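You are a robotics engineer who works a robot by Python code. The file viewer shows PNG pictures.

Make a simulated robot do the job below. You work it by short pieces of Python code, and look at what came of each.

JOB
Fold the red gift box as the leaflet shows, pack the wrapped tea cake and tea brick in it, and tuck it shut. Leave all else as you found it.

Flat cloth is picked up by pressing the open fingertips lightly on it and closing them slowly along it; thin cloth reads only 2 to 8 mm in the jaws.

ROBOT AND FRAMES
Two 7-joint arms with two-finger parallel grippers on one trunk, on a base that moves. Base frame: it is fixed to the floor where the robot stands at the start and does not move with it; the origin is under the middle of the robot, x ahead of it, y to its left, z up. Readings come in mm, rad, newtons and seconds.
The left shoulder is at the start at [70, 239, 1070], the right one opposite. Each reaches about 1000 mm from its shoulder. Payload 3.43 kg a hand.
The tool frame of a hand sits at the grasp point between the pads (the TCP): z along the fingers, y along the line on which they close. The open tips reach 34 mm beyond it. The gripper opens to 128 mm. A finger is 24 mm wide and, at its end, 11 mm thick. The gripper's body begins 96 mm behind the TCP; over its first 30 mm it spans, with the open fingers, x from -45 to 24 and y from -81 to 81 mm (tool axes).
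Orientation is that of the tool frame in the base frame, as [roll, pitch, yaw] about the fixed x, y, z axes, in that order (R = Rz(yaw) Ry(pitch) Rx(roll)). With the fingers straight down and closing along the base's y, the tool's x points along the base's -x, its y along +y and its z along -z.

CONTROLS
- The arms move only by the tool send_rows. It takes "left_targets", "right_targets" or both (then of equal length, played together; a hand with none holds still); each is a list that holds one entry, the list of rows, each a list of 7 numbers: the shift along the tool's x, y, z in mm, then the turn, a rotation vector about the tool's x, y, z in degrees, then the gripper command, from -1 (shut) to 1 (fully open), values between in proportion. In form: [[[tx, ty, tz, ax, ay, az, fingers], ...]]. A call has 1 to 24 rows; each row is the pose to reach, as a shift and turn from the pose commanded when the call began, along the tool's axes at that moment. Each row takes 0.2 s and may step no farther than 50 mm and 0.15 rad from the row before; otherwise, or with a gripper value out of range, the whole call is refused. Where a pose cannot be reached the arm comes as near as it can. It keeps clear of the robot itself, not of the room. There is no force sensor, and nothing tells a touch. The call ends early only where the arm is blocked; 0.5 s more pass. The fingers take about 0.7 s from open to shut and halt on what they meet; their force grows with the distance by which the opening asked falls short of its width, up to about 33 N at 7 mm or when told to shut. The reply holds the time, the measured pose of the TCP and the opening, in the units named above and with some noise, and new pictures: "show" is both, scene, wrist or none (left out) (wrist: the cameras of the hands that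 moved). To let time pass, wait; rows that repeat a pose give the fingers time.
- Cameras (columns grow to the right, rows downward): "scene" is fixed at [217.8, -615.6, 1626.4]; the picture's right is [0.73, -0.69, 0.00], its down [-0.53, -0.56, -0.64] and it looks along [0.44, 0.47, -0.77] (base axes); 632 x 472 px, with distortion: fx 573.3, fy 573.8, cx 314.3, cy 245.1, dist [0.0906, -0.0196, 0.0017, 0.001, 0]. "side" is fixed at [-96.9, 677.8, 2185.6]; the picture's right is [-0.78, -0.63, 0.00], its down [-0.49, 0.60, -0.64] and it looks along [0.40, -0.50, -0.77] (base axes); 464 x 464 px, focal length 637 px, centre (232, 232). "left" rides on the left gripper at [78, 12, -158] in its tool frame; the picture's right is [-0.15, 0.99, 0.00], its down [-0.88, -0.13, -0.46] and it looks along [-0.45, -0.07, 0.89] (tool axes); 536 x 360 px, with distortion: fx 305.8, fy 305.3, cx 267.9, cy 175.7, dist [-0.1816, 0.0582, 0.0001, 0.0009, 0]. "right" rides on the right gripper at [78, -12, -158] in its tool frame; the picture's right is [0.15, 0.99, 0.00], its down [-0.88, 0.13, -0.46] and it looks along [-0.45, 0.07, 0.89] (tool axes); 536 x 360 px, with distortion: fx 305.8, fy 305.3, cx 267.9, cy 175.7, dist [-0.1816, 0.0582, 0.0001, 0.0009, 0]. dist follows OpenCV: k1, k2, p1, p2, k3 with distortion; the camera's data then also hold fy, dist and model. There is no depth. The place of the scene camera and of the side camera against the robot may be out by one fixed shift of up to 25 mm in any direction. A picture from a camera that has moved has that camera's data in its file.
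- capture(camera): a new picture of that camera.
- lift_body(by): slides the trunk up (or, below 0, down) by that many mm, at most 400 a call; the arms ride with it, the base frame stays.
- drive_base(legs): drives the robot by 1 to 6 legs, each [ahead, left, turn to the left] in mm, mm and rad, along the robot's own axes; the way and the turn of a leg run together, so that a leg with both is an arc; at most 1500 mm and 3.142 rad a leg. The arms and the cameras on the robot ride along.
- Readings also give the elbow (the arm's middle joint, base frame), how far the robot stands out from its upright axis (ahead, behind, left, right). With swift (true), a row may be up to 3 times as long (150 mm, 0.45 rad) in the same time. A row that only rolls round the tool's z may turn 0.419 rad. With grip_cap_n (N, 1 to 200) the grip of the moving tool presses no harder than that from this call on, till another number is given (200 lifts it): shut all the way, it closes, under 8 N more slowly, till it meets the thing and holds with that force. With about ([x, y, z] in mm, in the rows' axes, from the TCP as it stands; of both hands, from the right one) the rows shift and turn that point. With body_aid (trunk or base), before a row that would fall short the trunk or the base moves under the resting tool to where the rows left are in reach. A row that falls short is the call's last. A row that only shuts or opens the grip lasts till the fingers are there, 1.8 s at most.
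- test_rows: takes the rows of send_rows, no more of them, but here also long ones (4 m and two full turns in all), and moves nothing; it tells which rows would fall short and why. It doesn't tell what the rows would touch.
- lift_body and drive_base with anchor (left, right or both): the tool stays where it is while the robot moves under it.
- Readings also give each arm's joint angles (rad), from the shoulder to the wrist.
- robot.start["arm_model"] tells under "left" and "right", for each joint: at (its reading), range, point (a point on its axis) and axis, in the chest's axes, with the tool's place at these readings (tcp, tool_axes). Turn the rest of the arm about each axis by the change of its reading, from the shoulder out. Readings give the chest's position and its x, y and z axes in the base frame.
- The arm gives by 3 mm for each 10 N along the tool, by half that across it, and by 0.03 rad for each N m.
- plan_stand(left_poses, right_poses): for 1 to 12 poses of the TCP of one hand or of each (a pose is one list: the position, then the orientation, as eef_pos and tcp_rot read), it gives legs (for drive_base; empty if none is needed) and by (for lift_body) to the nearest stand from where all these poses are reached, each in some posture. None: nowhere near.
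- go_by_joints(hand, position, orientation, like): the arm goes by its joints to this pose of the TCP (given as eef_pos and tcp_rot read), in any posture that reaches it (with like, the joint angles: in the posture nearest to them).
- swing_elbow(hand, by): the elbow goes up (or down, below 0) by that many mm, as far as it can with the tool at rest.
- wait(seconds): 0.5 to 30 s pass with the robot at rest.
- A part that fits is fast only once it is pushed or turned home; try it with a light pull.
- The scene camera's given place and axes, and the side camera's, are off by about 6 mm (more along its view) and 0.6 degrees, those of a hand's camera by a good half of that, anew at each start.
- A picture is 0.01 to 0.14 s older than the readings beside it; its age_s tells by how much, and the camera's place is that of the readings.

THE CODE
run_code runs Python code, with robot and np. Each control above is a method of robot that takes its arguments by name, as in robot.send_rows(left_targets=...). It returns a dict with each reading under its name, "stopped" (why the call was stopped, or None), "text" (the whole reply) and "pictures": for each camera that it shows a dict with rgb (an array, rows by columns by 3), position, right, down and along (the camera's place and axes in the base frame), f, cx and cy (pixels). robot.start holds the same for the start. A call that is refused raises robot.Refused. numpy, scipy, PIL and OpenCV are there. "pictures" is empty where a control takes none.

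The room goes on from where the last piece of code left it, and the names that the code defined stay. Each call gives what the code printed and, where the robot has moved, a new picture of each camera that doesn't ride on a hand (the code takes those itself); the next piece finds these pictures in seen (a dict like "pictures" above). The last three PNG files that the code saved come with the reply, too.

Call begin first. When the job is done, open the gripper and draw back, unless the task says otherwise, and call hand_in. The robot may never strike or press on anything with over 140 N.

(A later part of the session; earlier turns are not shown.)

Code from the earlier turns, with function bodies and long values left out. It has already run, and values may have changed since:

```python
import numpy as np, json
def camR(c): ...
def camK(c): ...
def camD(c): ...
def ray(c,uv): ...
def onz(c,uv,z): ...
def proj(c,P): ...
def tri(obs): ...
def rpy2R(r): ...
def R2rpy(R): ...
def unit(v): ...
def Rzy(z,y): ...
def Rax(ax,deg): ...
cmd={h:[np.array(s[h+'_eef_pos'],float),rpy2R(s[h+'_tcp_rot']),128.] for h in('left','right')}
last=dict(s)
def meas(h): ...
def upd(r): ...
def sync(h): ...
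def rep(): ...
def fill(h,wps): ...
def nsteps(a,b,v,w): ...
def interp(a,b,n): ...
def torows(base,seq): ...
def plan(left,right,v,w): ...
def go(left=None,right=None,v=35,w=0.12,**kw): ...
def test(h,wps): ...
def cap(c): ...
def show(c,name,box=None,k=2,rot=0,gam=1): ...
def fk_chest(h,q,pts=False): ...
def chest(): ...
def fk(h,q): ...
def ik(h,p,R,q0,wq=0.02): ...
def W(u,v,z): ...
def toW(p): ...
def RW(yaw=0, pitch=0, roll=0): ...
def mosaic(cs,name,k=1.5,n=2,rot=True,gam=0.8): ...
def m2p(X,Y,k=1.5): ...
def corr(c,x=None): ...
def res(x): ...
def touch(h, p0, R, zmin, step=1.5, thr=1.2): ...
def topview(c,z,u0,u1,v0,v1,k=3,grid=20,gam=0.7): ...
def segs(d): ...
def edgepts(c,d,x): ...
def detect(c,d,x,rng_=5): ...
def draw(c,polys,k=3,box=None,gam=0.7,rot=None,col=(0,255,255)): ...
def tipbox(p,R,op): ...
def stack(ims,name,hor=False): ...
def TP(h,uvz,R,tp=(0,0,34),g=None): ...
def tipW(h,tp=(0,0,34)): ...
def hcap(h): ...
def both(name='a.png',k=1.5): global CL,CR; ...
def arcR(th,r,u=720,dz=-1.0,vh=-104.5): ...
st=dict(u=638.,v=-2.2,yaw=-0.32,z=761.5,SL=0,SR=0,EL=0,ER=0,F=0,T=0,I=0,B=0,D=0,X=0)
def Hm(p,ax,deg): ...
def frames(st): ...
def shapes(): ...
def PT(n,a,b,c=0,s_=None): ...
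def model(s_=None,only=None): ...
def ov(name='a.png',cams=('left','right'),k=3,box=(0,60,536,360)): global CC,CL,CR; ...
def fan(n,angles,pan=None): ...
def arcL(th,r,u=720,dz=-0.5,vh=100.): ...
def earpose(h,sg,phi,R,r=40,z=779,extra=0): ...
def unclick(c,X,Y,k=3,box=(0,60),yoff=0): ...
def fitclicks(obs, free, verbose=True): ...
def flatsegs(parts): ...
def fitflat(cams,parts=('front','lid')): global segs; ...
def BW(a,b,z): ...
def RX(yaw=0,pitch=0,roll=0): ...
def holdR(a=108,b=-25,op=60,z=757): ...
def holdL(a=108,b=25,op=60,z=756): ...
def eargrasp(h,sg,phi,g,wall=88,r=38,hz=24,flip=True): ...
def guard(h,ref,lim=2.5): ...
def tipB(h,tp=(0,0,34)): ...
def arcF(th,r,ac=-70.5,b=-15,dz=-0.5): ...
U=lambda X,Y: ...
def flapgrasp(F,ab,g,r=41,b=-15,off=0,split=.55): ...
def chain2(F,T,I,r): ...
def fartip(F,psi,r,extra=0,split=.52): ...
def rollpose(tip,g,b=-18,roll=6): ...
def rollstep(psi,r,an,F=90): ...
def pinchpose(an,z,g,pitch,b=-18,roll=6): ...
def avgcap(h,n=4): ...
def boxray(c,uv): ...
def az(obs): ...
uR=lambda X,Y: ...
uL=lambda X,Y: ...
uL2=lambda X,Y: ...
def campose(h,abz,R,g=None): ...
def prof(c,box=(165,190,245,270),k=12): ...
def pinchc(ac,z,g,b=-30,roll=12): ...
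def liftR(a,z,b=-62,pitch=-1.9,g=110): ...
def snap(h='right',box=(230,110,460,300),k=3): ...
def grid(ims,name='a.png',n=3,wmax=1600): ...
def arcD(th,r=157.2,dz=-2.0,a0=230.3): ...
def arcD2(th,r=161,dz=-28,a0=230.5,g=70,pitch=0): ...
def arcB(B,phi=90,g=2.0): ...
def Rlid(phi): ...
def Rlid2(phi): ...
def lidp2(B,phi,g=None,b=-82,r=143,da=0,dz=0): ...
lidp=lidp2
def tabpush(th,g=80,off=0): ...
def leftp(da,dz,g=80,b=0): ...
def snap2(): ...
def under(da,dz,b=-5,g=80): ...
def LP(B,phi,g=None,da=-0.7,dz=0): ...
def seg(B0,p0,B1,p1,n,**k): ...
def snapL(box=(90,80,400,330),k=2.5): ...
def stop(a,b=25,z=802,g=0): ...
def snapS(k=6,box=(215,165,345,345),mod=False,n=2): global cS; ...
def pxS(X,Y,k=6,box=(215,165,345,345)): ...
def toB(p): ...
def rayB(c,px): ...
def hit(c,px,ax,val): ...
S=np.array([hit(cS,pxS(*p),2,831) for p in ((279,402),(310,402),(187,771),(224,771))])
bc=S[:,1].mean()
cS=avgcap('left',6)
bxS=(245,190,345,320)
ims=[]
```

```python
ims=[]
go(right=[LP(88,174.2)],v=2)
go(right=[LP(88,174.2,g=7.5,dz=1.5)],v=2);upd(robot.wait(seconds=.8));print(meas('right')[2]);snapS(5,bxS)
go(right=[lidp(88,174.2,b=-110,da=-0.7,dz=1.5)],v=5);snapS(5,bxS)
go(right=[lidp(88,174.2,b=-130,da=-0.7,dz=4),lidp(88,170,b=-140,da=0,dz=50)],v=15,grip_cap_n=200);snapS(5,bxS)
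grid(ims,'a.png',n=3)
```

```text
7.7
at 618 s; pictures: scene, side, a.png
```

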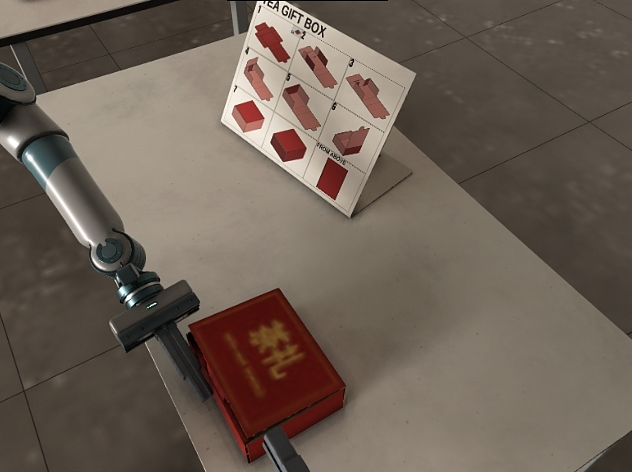

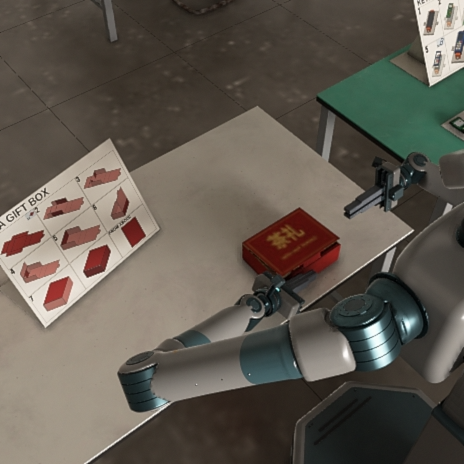

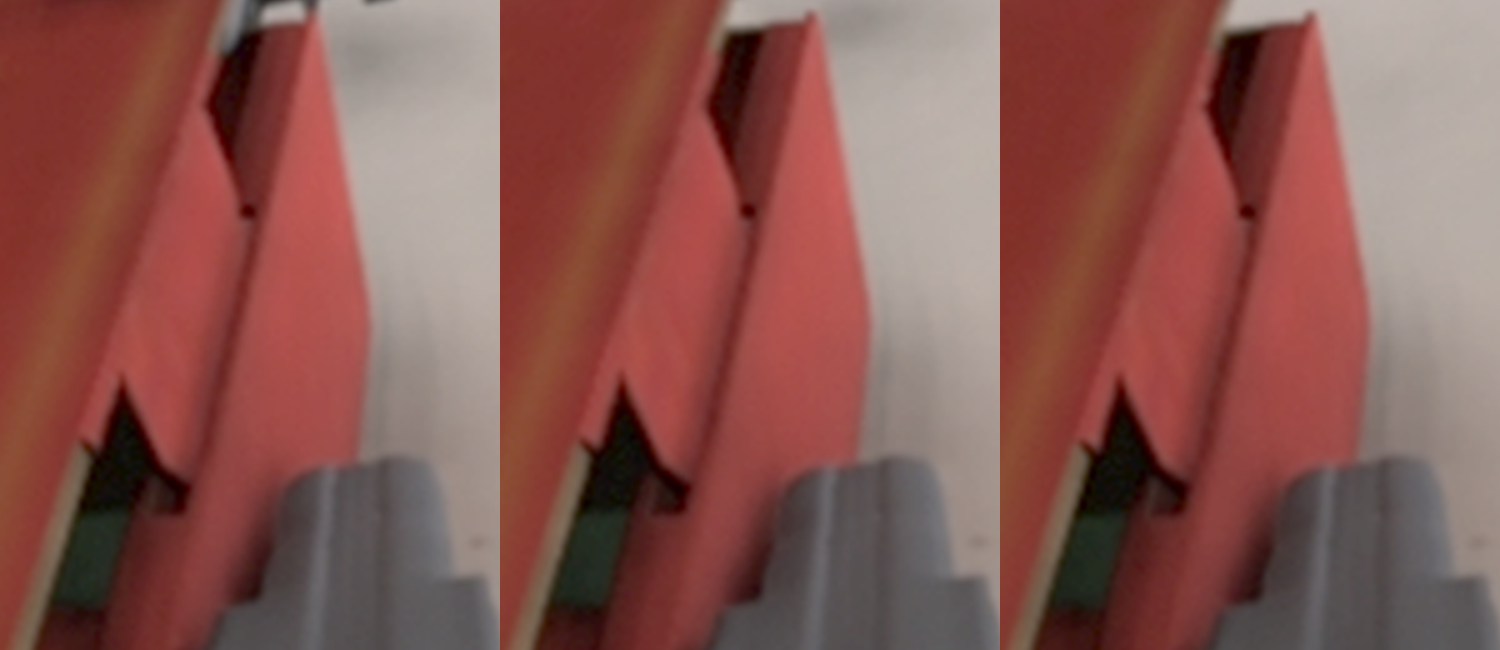

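```python
def press(a,z,b=-8): return TP('right',BW(a,b,z),RX(90,0,25),(12,0,34),0)
w=[TP('right',BW(30,-130,920),RX(130,0,60),g=0),press(22,900,-60),press(21,858)]
r=test('right',w+[press(17,830)])
go(right=w,v=18,w=0.1);rep()
ov('a.png',box=(0,60,536,360))
```

```text
every row is in reach
left p [ 371.1 -199.9  807.7] err [ 0.44  0.8  -0.68] rot err deg [-0.07  0.08 -0.16] open 0.0 q [0.97, 0.887, -1.819, 2.142, 2.087, -0.026, 1.868] elb [391.4, 333.0, 1024.8]
right p [ 400.2 -251.2  892.5] err [-0.05 -0.05 -0.39] rot err deg [ 0.09 -0.05 -0.06] open 0.3 q [0.857, 0.48, -0.991, 2.258, 1.196, -1.649, -0.08] elb [258.0, -627.6, 950.3]
at 623 s; pictures: scene, side, a.png
```

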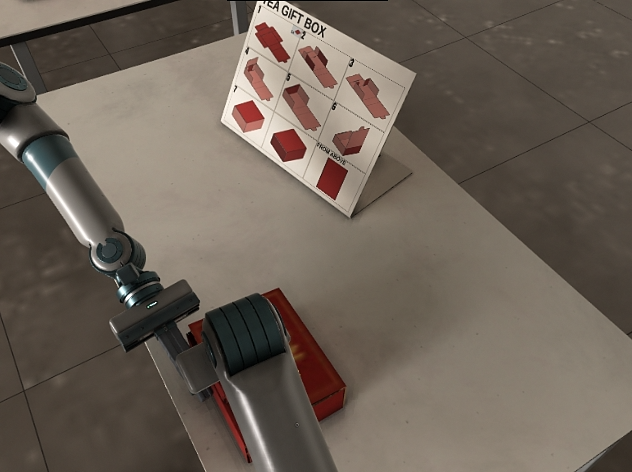

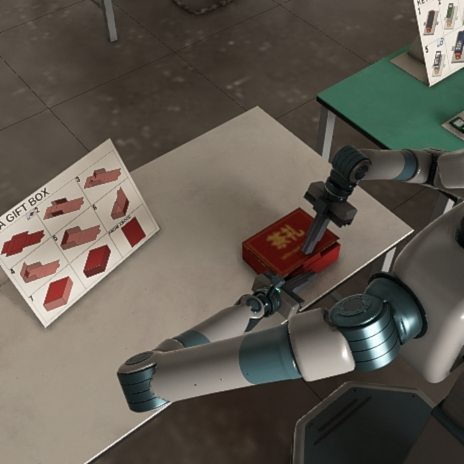

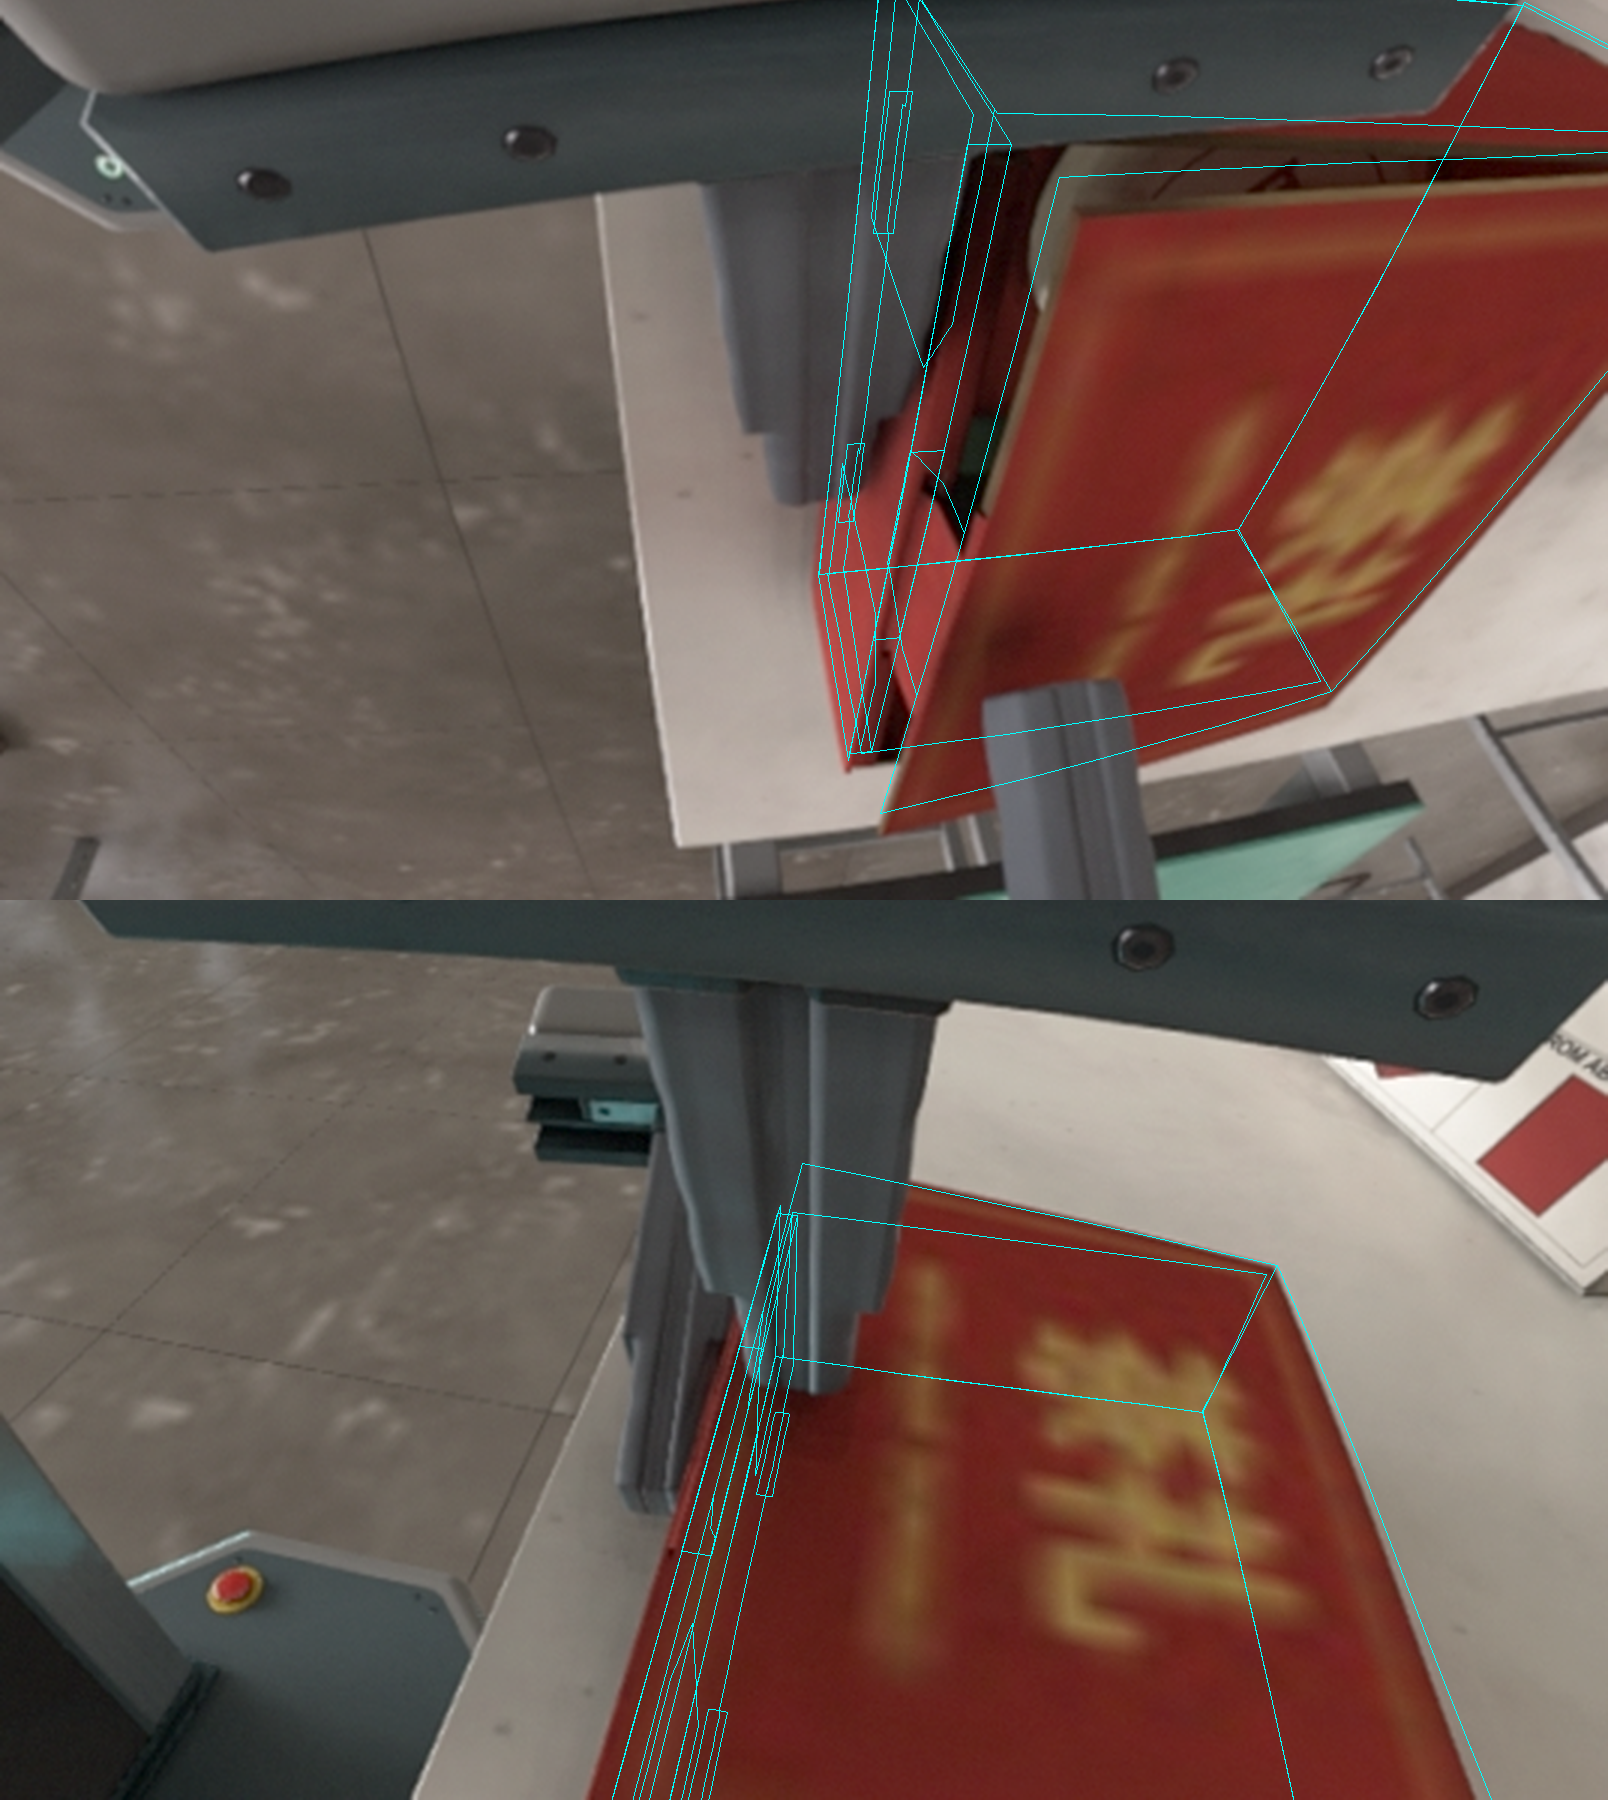

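```python
ims=[]
refL=meas('left')[0].copy()
for a,z in ((21,850),(20,845),(18.8,840),(17.8,836),(17.2,833)):
    go(right=[press(a,z)],v=2.5);e=meas('right')[0]-cmd['right'][0]
    print(z,tipB('right',(12,0,34)),e,meas('left')[0]-refL);snapS(5,bxS)
    if e[2]>5: break
grid(ims,'a.png',n=3)
```

```text
850 [ 20.31  -7.73 850.22] [-0.65  0.35  0.21] [0. 0. 0.]
845 [ 19.21  -7.35 846.42] [-0.67  0.74  1.41] [-0.3  0.   0. ]
840 [ 19.09  -8.99 840.82] [-0.   -1.11  0.81] [-0.1  0.   0. ]
836 [ 15.41  -7.73 836.12] [-2.42  0.69  0.11] [-0.1  0.   0. ]
833 [ 17.41  -7.81 834.42] [0.17 0.06 1.41] [-0.1  0.1  0. ]
at 628 s; pictures: scene, side, a.png
```

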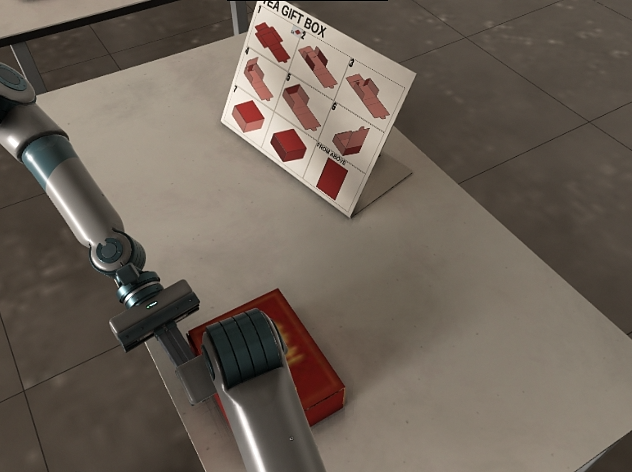

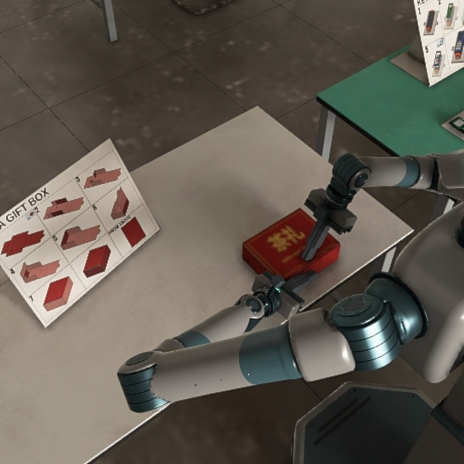

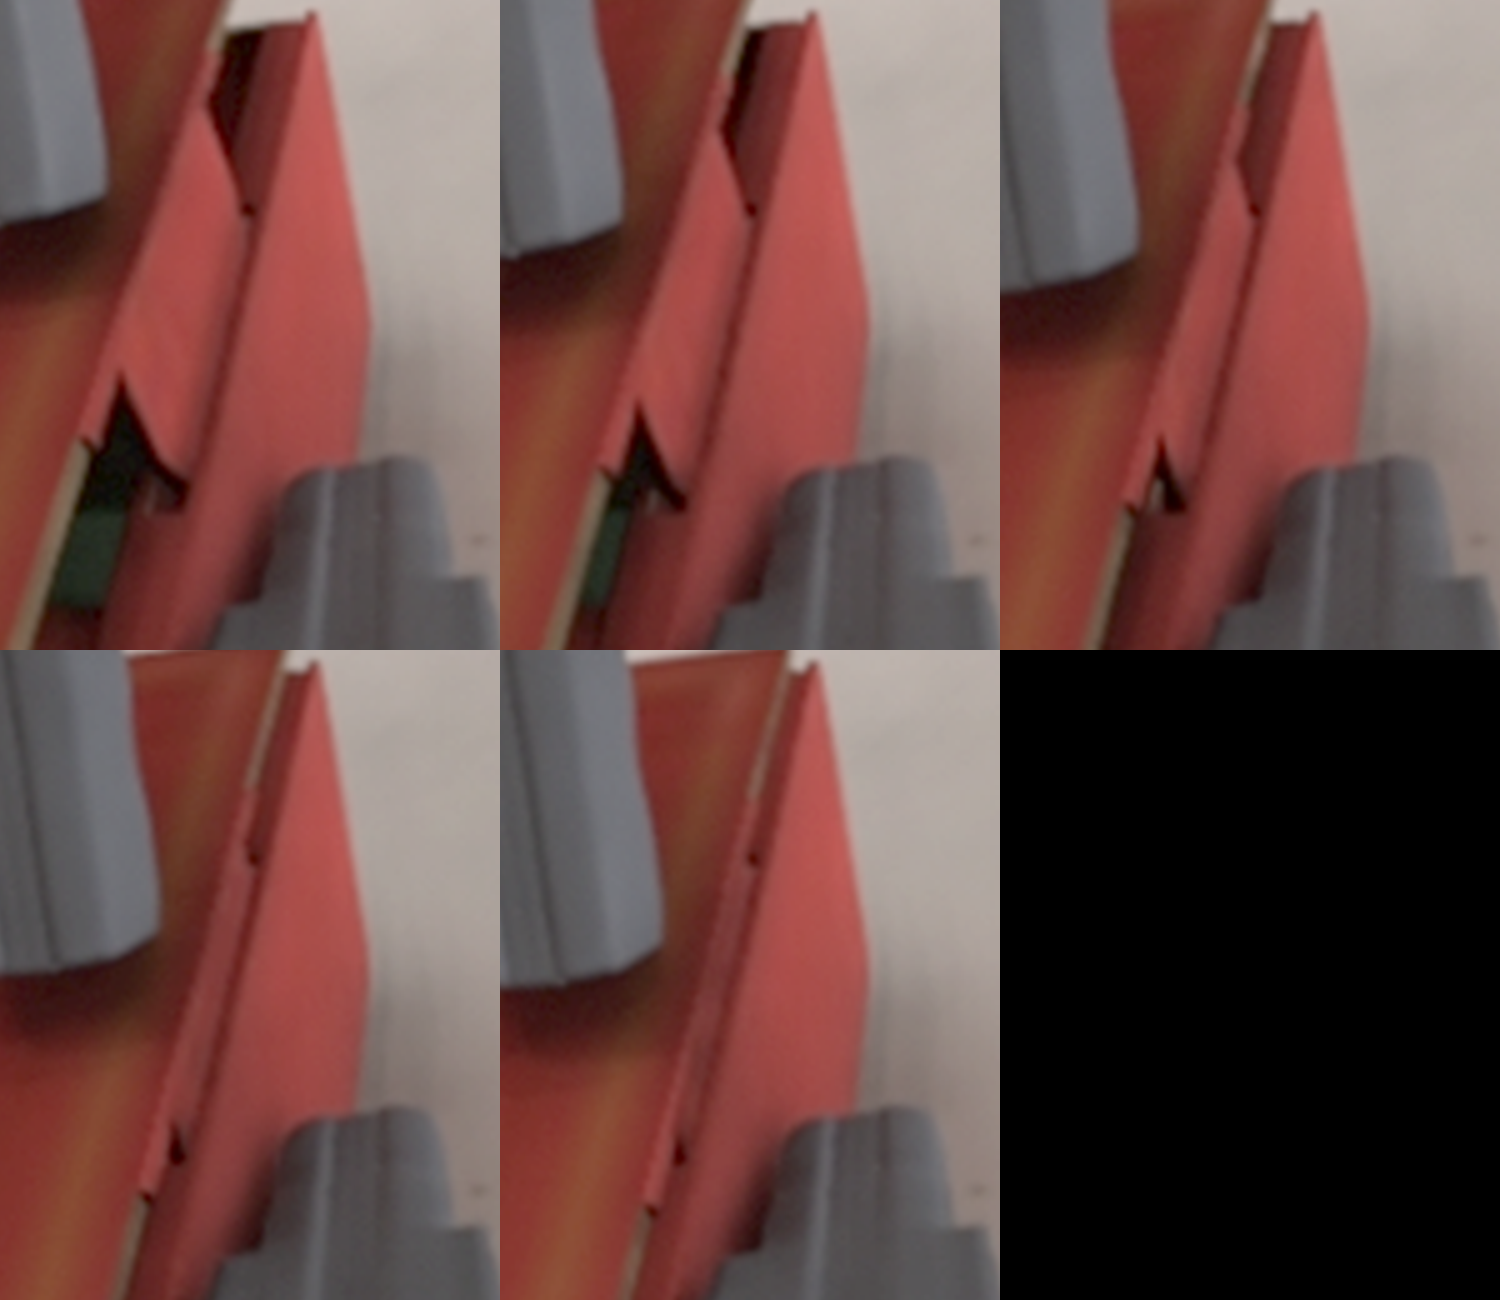

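```python
ims=[]
for a,z in ((16.8,831),(16.3,829),(16.0,827.5)):
    go(right=[press(a,z)],v=2);e=meas('right')[0]-cmd['right'][0]
    print(z,tipB('right',(12,0,34)),e,meas('left')[0]-refL);snapS(5,bxS)
    if e[2]>5: break
upd(robot.wait(seconds=3))
snapS(5,bxS)
go(right=[press(16.5,833),press(17,845)],v=3);snapS(5,bxS)
upd(robot.wait(seconds=3));snapS(5,bxS)
grid(ims,'a.png',n=3)
```

```text
831 [ 17.43  -7.78 834.24] [ 0.46 -0.12  3.21] [-0.2  0.1  0. ]
829 [ 17.46  -7.75 834.14] [ 0.95 -0.22  5.11] [-0.3  0.   0.1]
at 637 s; pictures: scene, side, a.png
```

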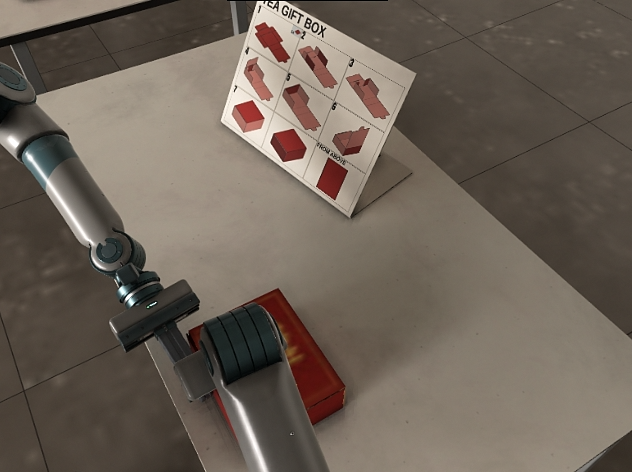

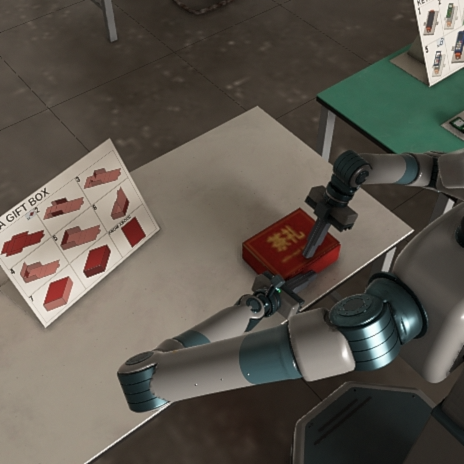

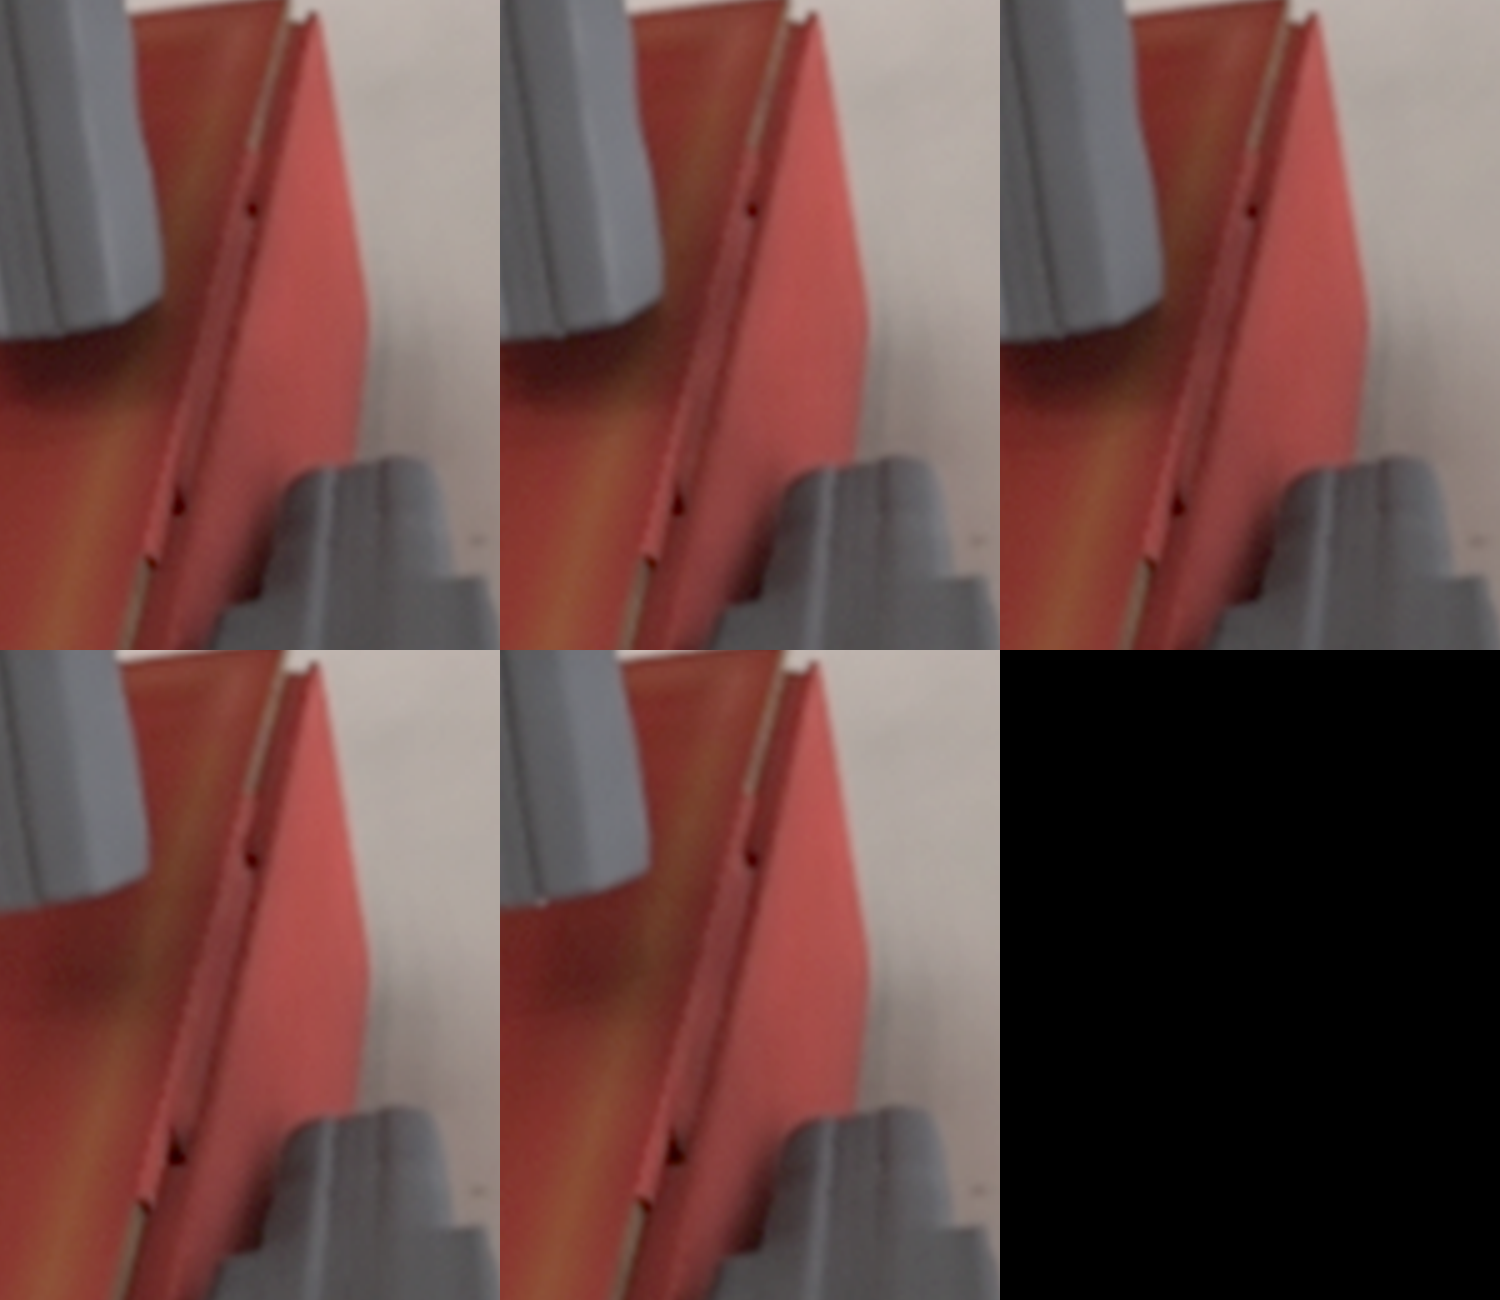

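```python
go(right=[press(17,890,-40),TP('right',BW(50,-170,900),RX(90,0,45),g=120)],left=[stop(-25,25,804),stop(-40,140,850)],v=15)
RvR=RX(90,0,60)
go(right=[campose('right',(70,-335,870),RvR,120),campose('right',(70,-335,833),RvR,120)],v=15)
cP=avgcap('right',5)
st['B']=89;st['D']=90.5
x,y=proj(corr(cP),W(*BW(80,-103,800)))[0];x,y=int(535-x),int(359-y)
bxP=(x-135,y-80,x+135,y+75)
stack([draw(cP,[],k=6,box=bxP,gam=0.6)],'a.png')
ov('b.png',cams=('left',),box=(0,0,536,360))
```

```text
at 643 s; pictures: scene, side, a.png, b.png
```

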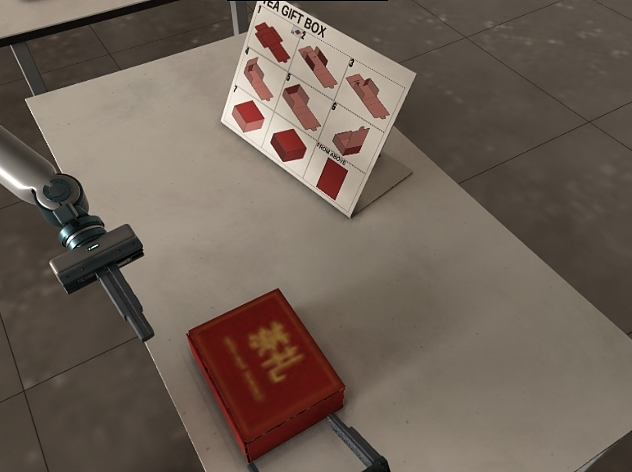

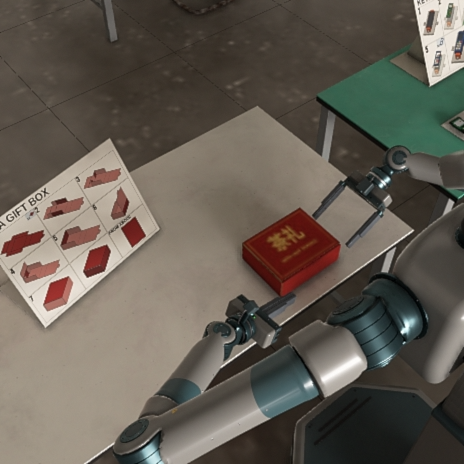

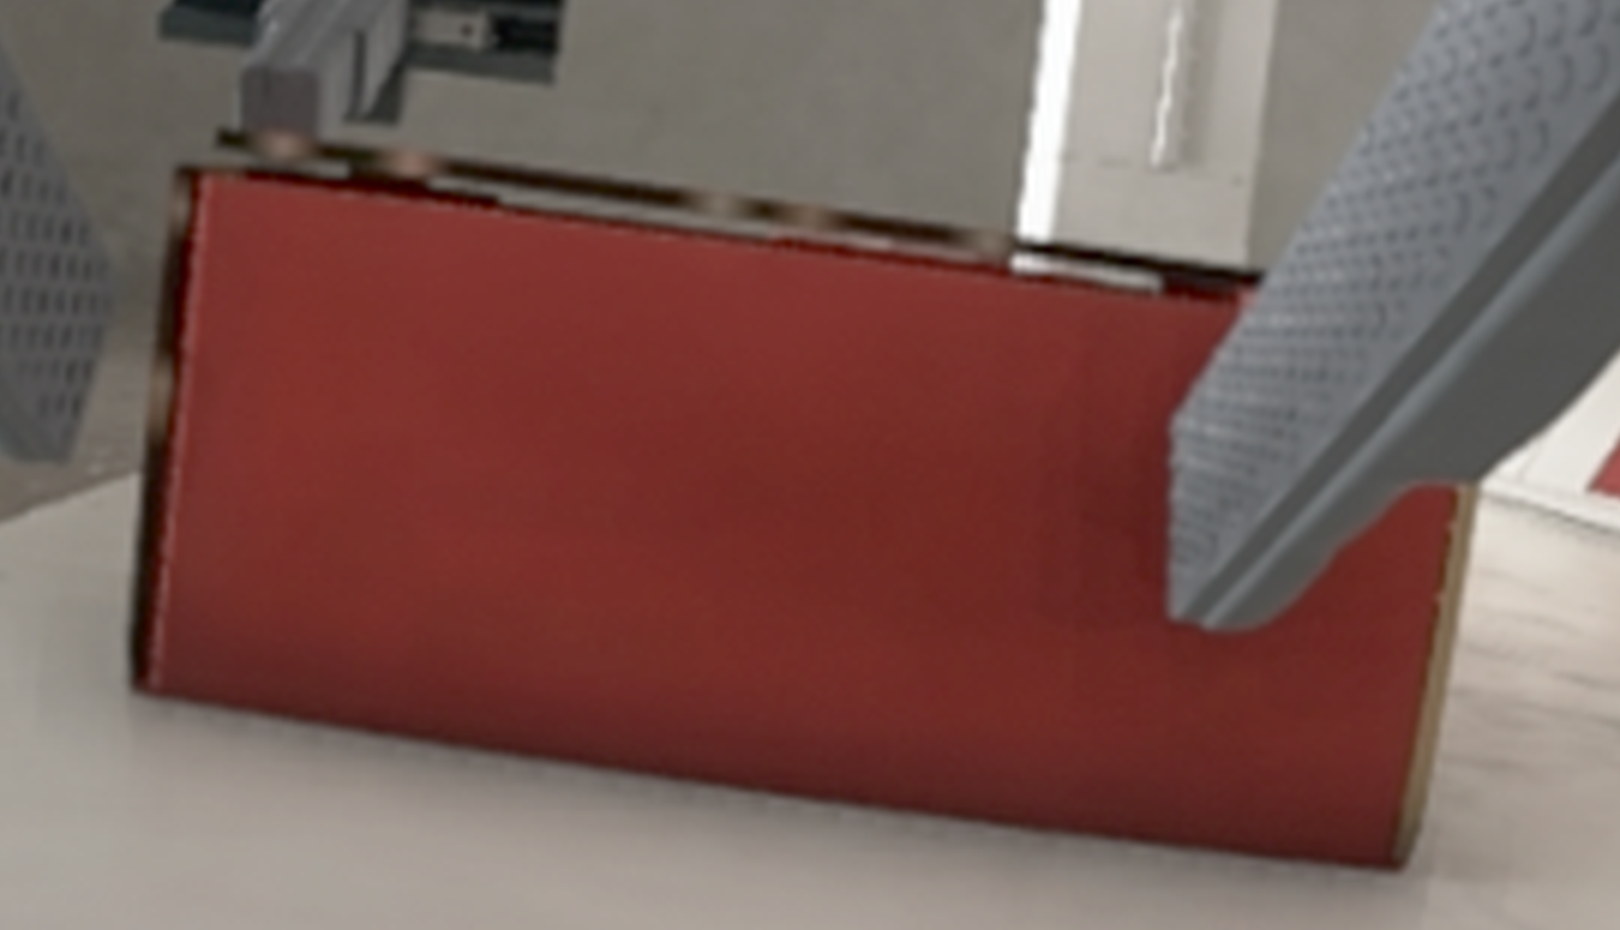

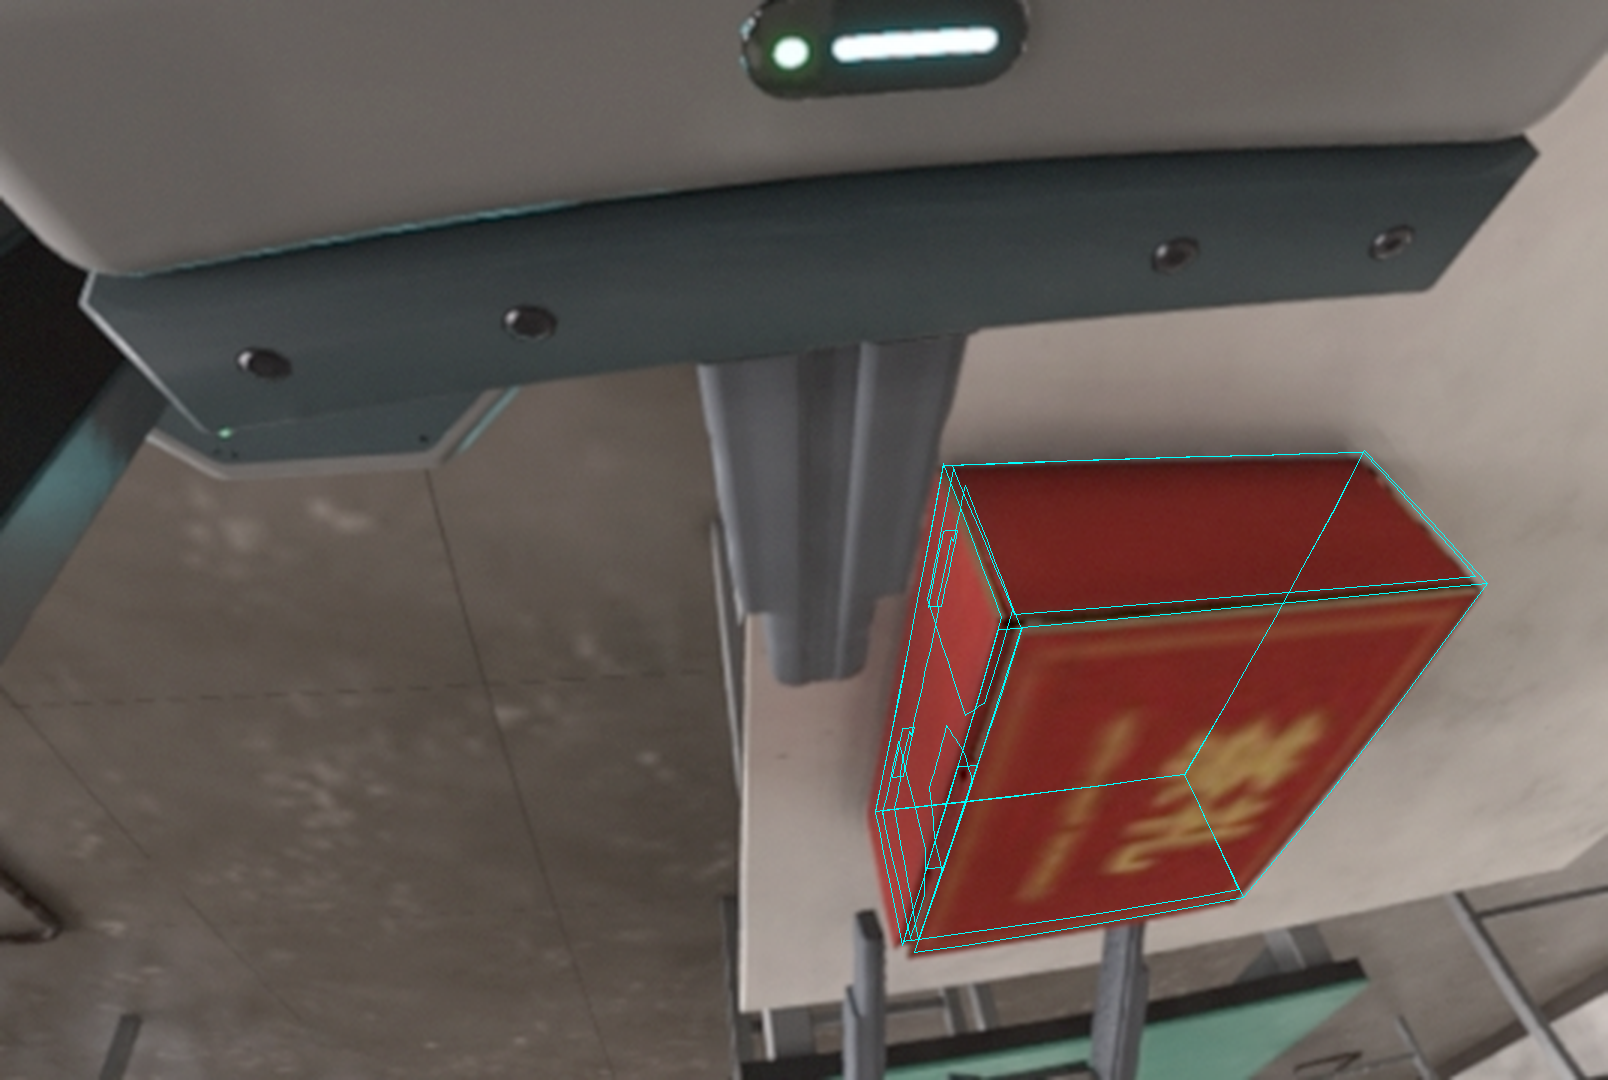

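```python
upd(robot.wait(seconds=30))
cQ=avgcap('right',5)
print(np.abs(cQ['rgb'].astype(int)-cP['rgb']).mean())
s2=dict(st);s2['u']=st['u']-2.5
bx2=(bxP[0]+15,bxP[1]+10,bxP[0]+115,bxP[1]+50)
stack([draw(cP,[],k=16,box=bx2,gam=0.6),draw(cQ,[],k=16,box=bx2,gam=0.6)],'a.png')
draw(cQ,model(s2),k=5,box=bxP,gam=0.6).save('b.png')
```

```text
1.5636591348811497
at 673 s; pictures: scene, side, a.png, b.png
```

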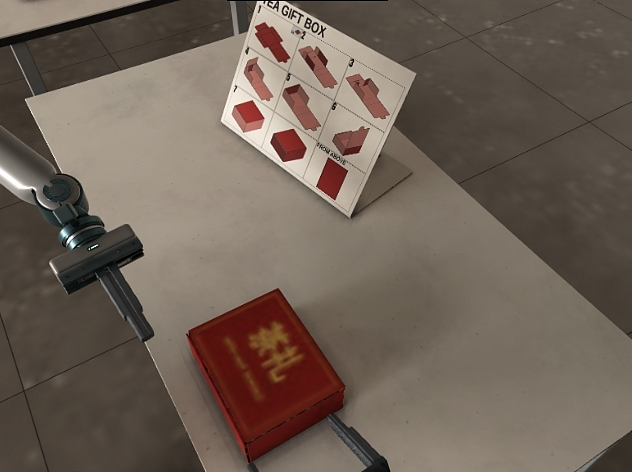

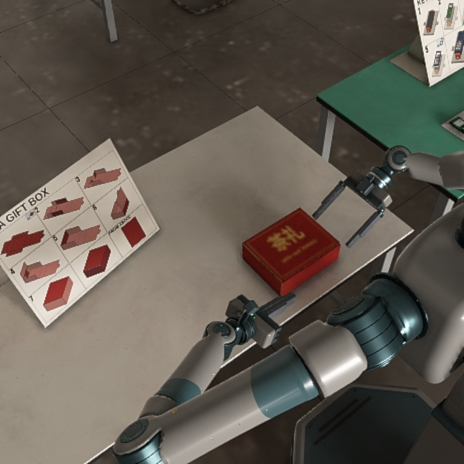

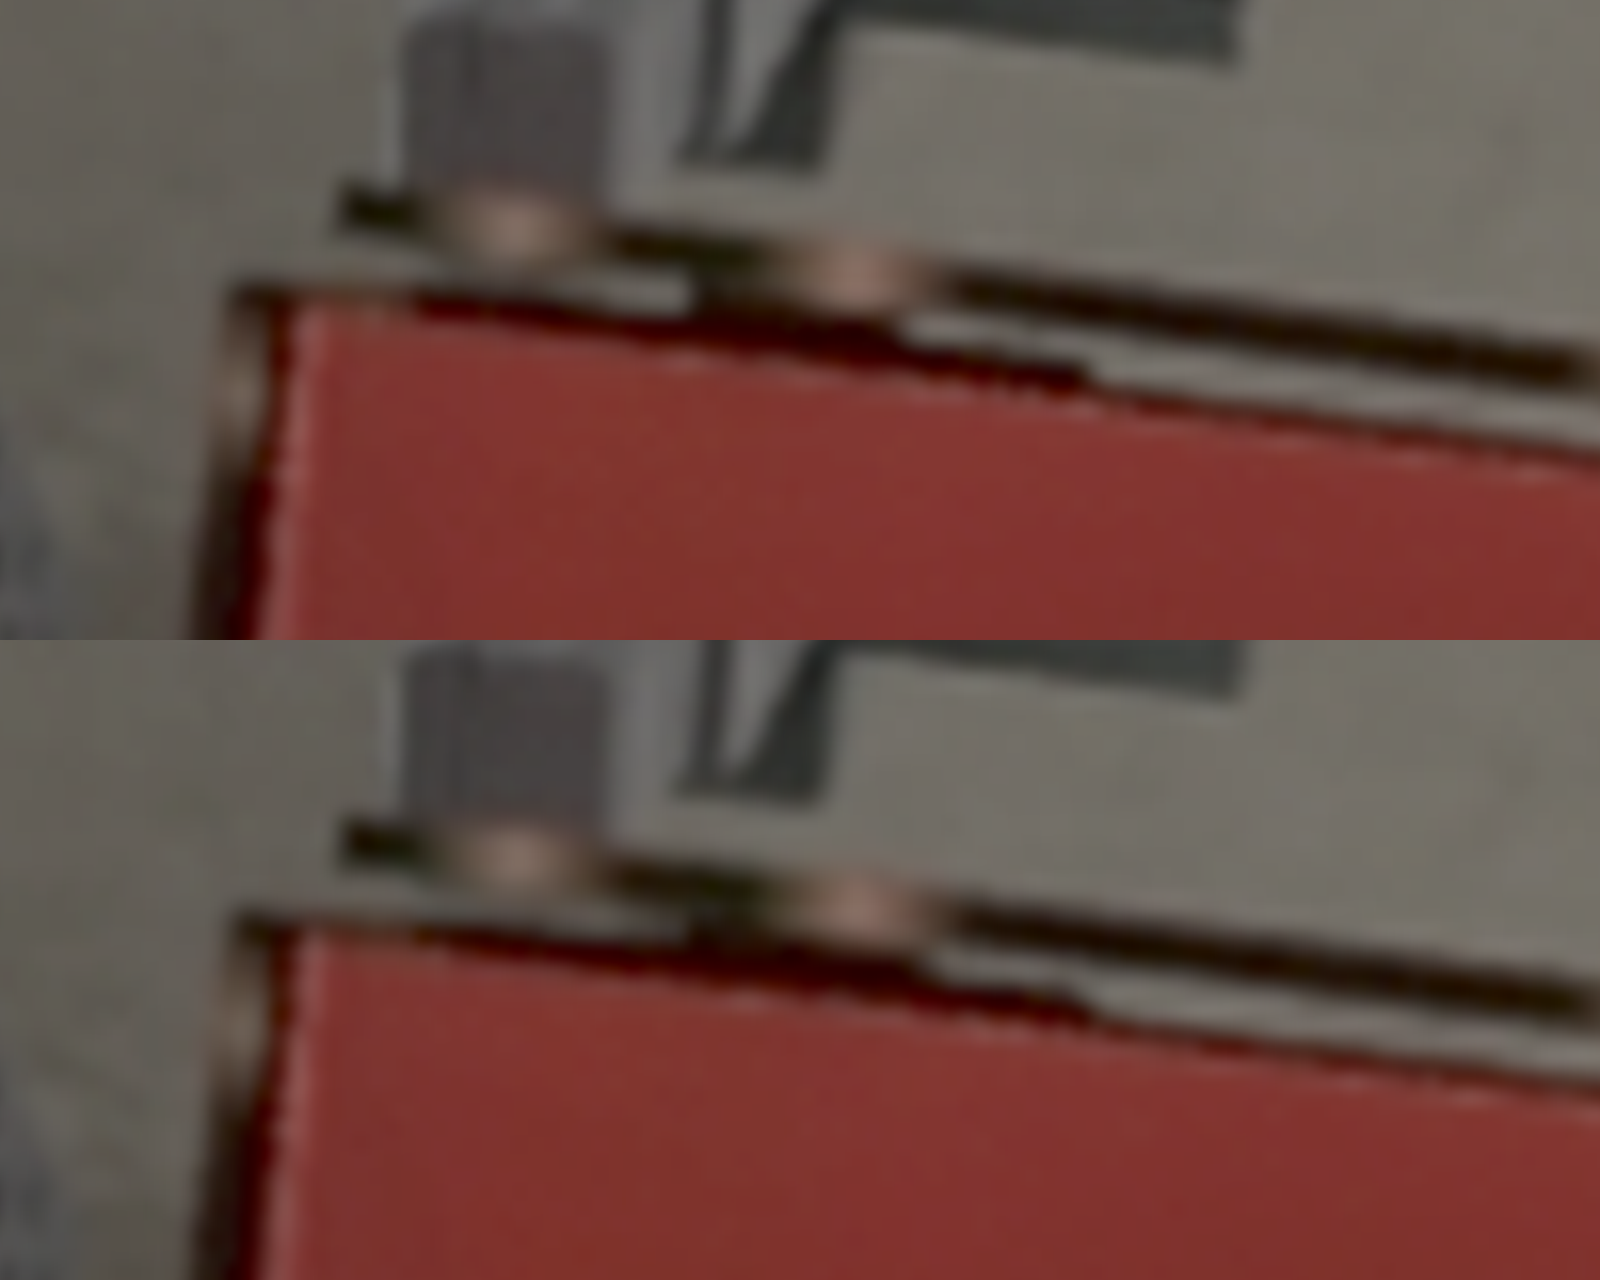

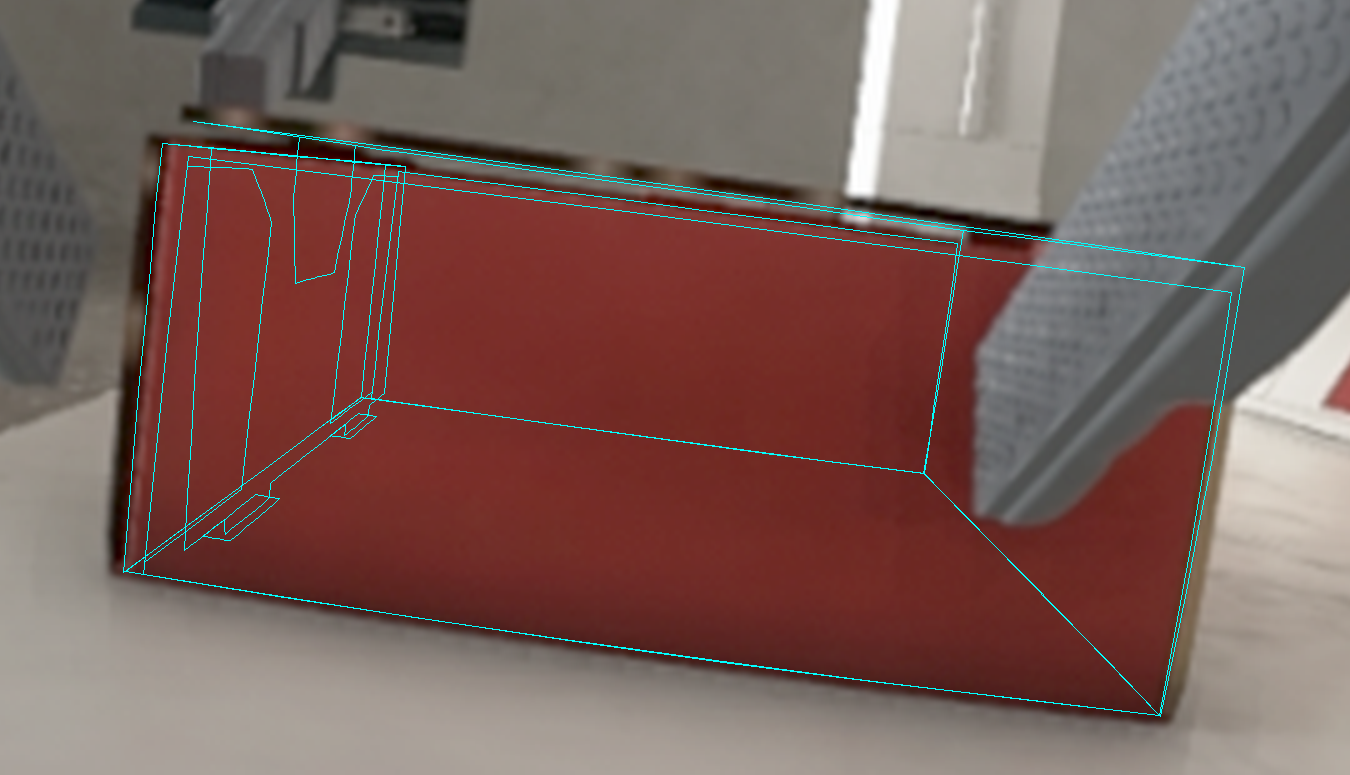

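```python
go(right=[campose('right',(70,-370,900),RvR,128),TP('right',BW(20,-250,1000),RX(90,0,25),g=128)],v=25)
go(left=[stop(-45,220,930,g=128),TP('left',BW(0,280,1000),RX(45,0,-45),g=128)],v=25)
go(left=[TP('left',BW(10,300,1010),RX(-20,0,-25),g=128),TP('left',BW(10,300,1010),RX(-90,0,-25),g=128)],v=25)
upd(robot.wait(seconds=3));rep()
stack([draw(hcap('left'),[],k=2),draw(hcap('right'),[],k=2)],'a.png')
```

```text
left p [ 457.    70.1 1042.5] err [0.07 0.17 0.39] rot err deg [ 0.04 -0.2   0.01] open 128.1 q [1.068, 1.281, -0.764, 2.255, 1.915, -1.546, -0.597] elb [314.8, 442.4, 1145.3]
right p [ 346.3 -500.2 1030.1] err [-0.64 -1.86  0.29] rot err deg [ 0.19 -0.12 -0.2 ] open 127.8 q [0.916, 1.087, -0.564, 2.272, 1.819, -1.672, -0.463] elb [96.4, -796.0, 1083.4]
at 686 s; pictures: scene, side, a.png
```

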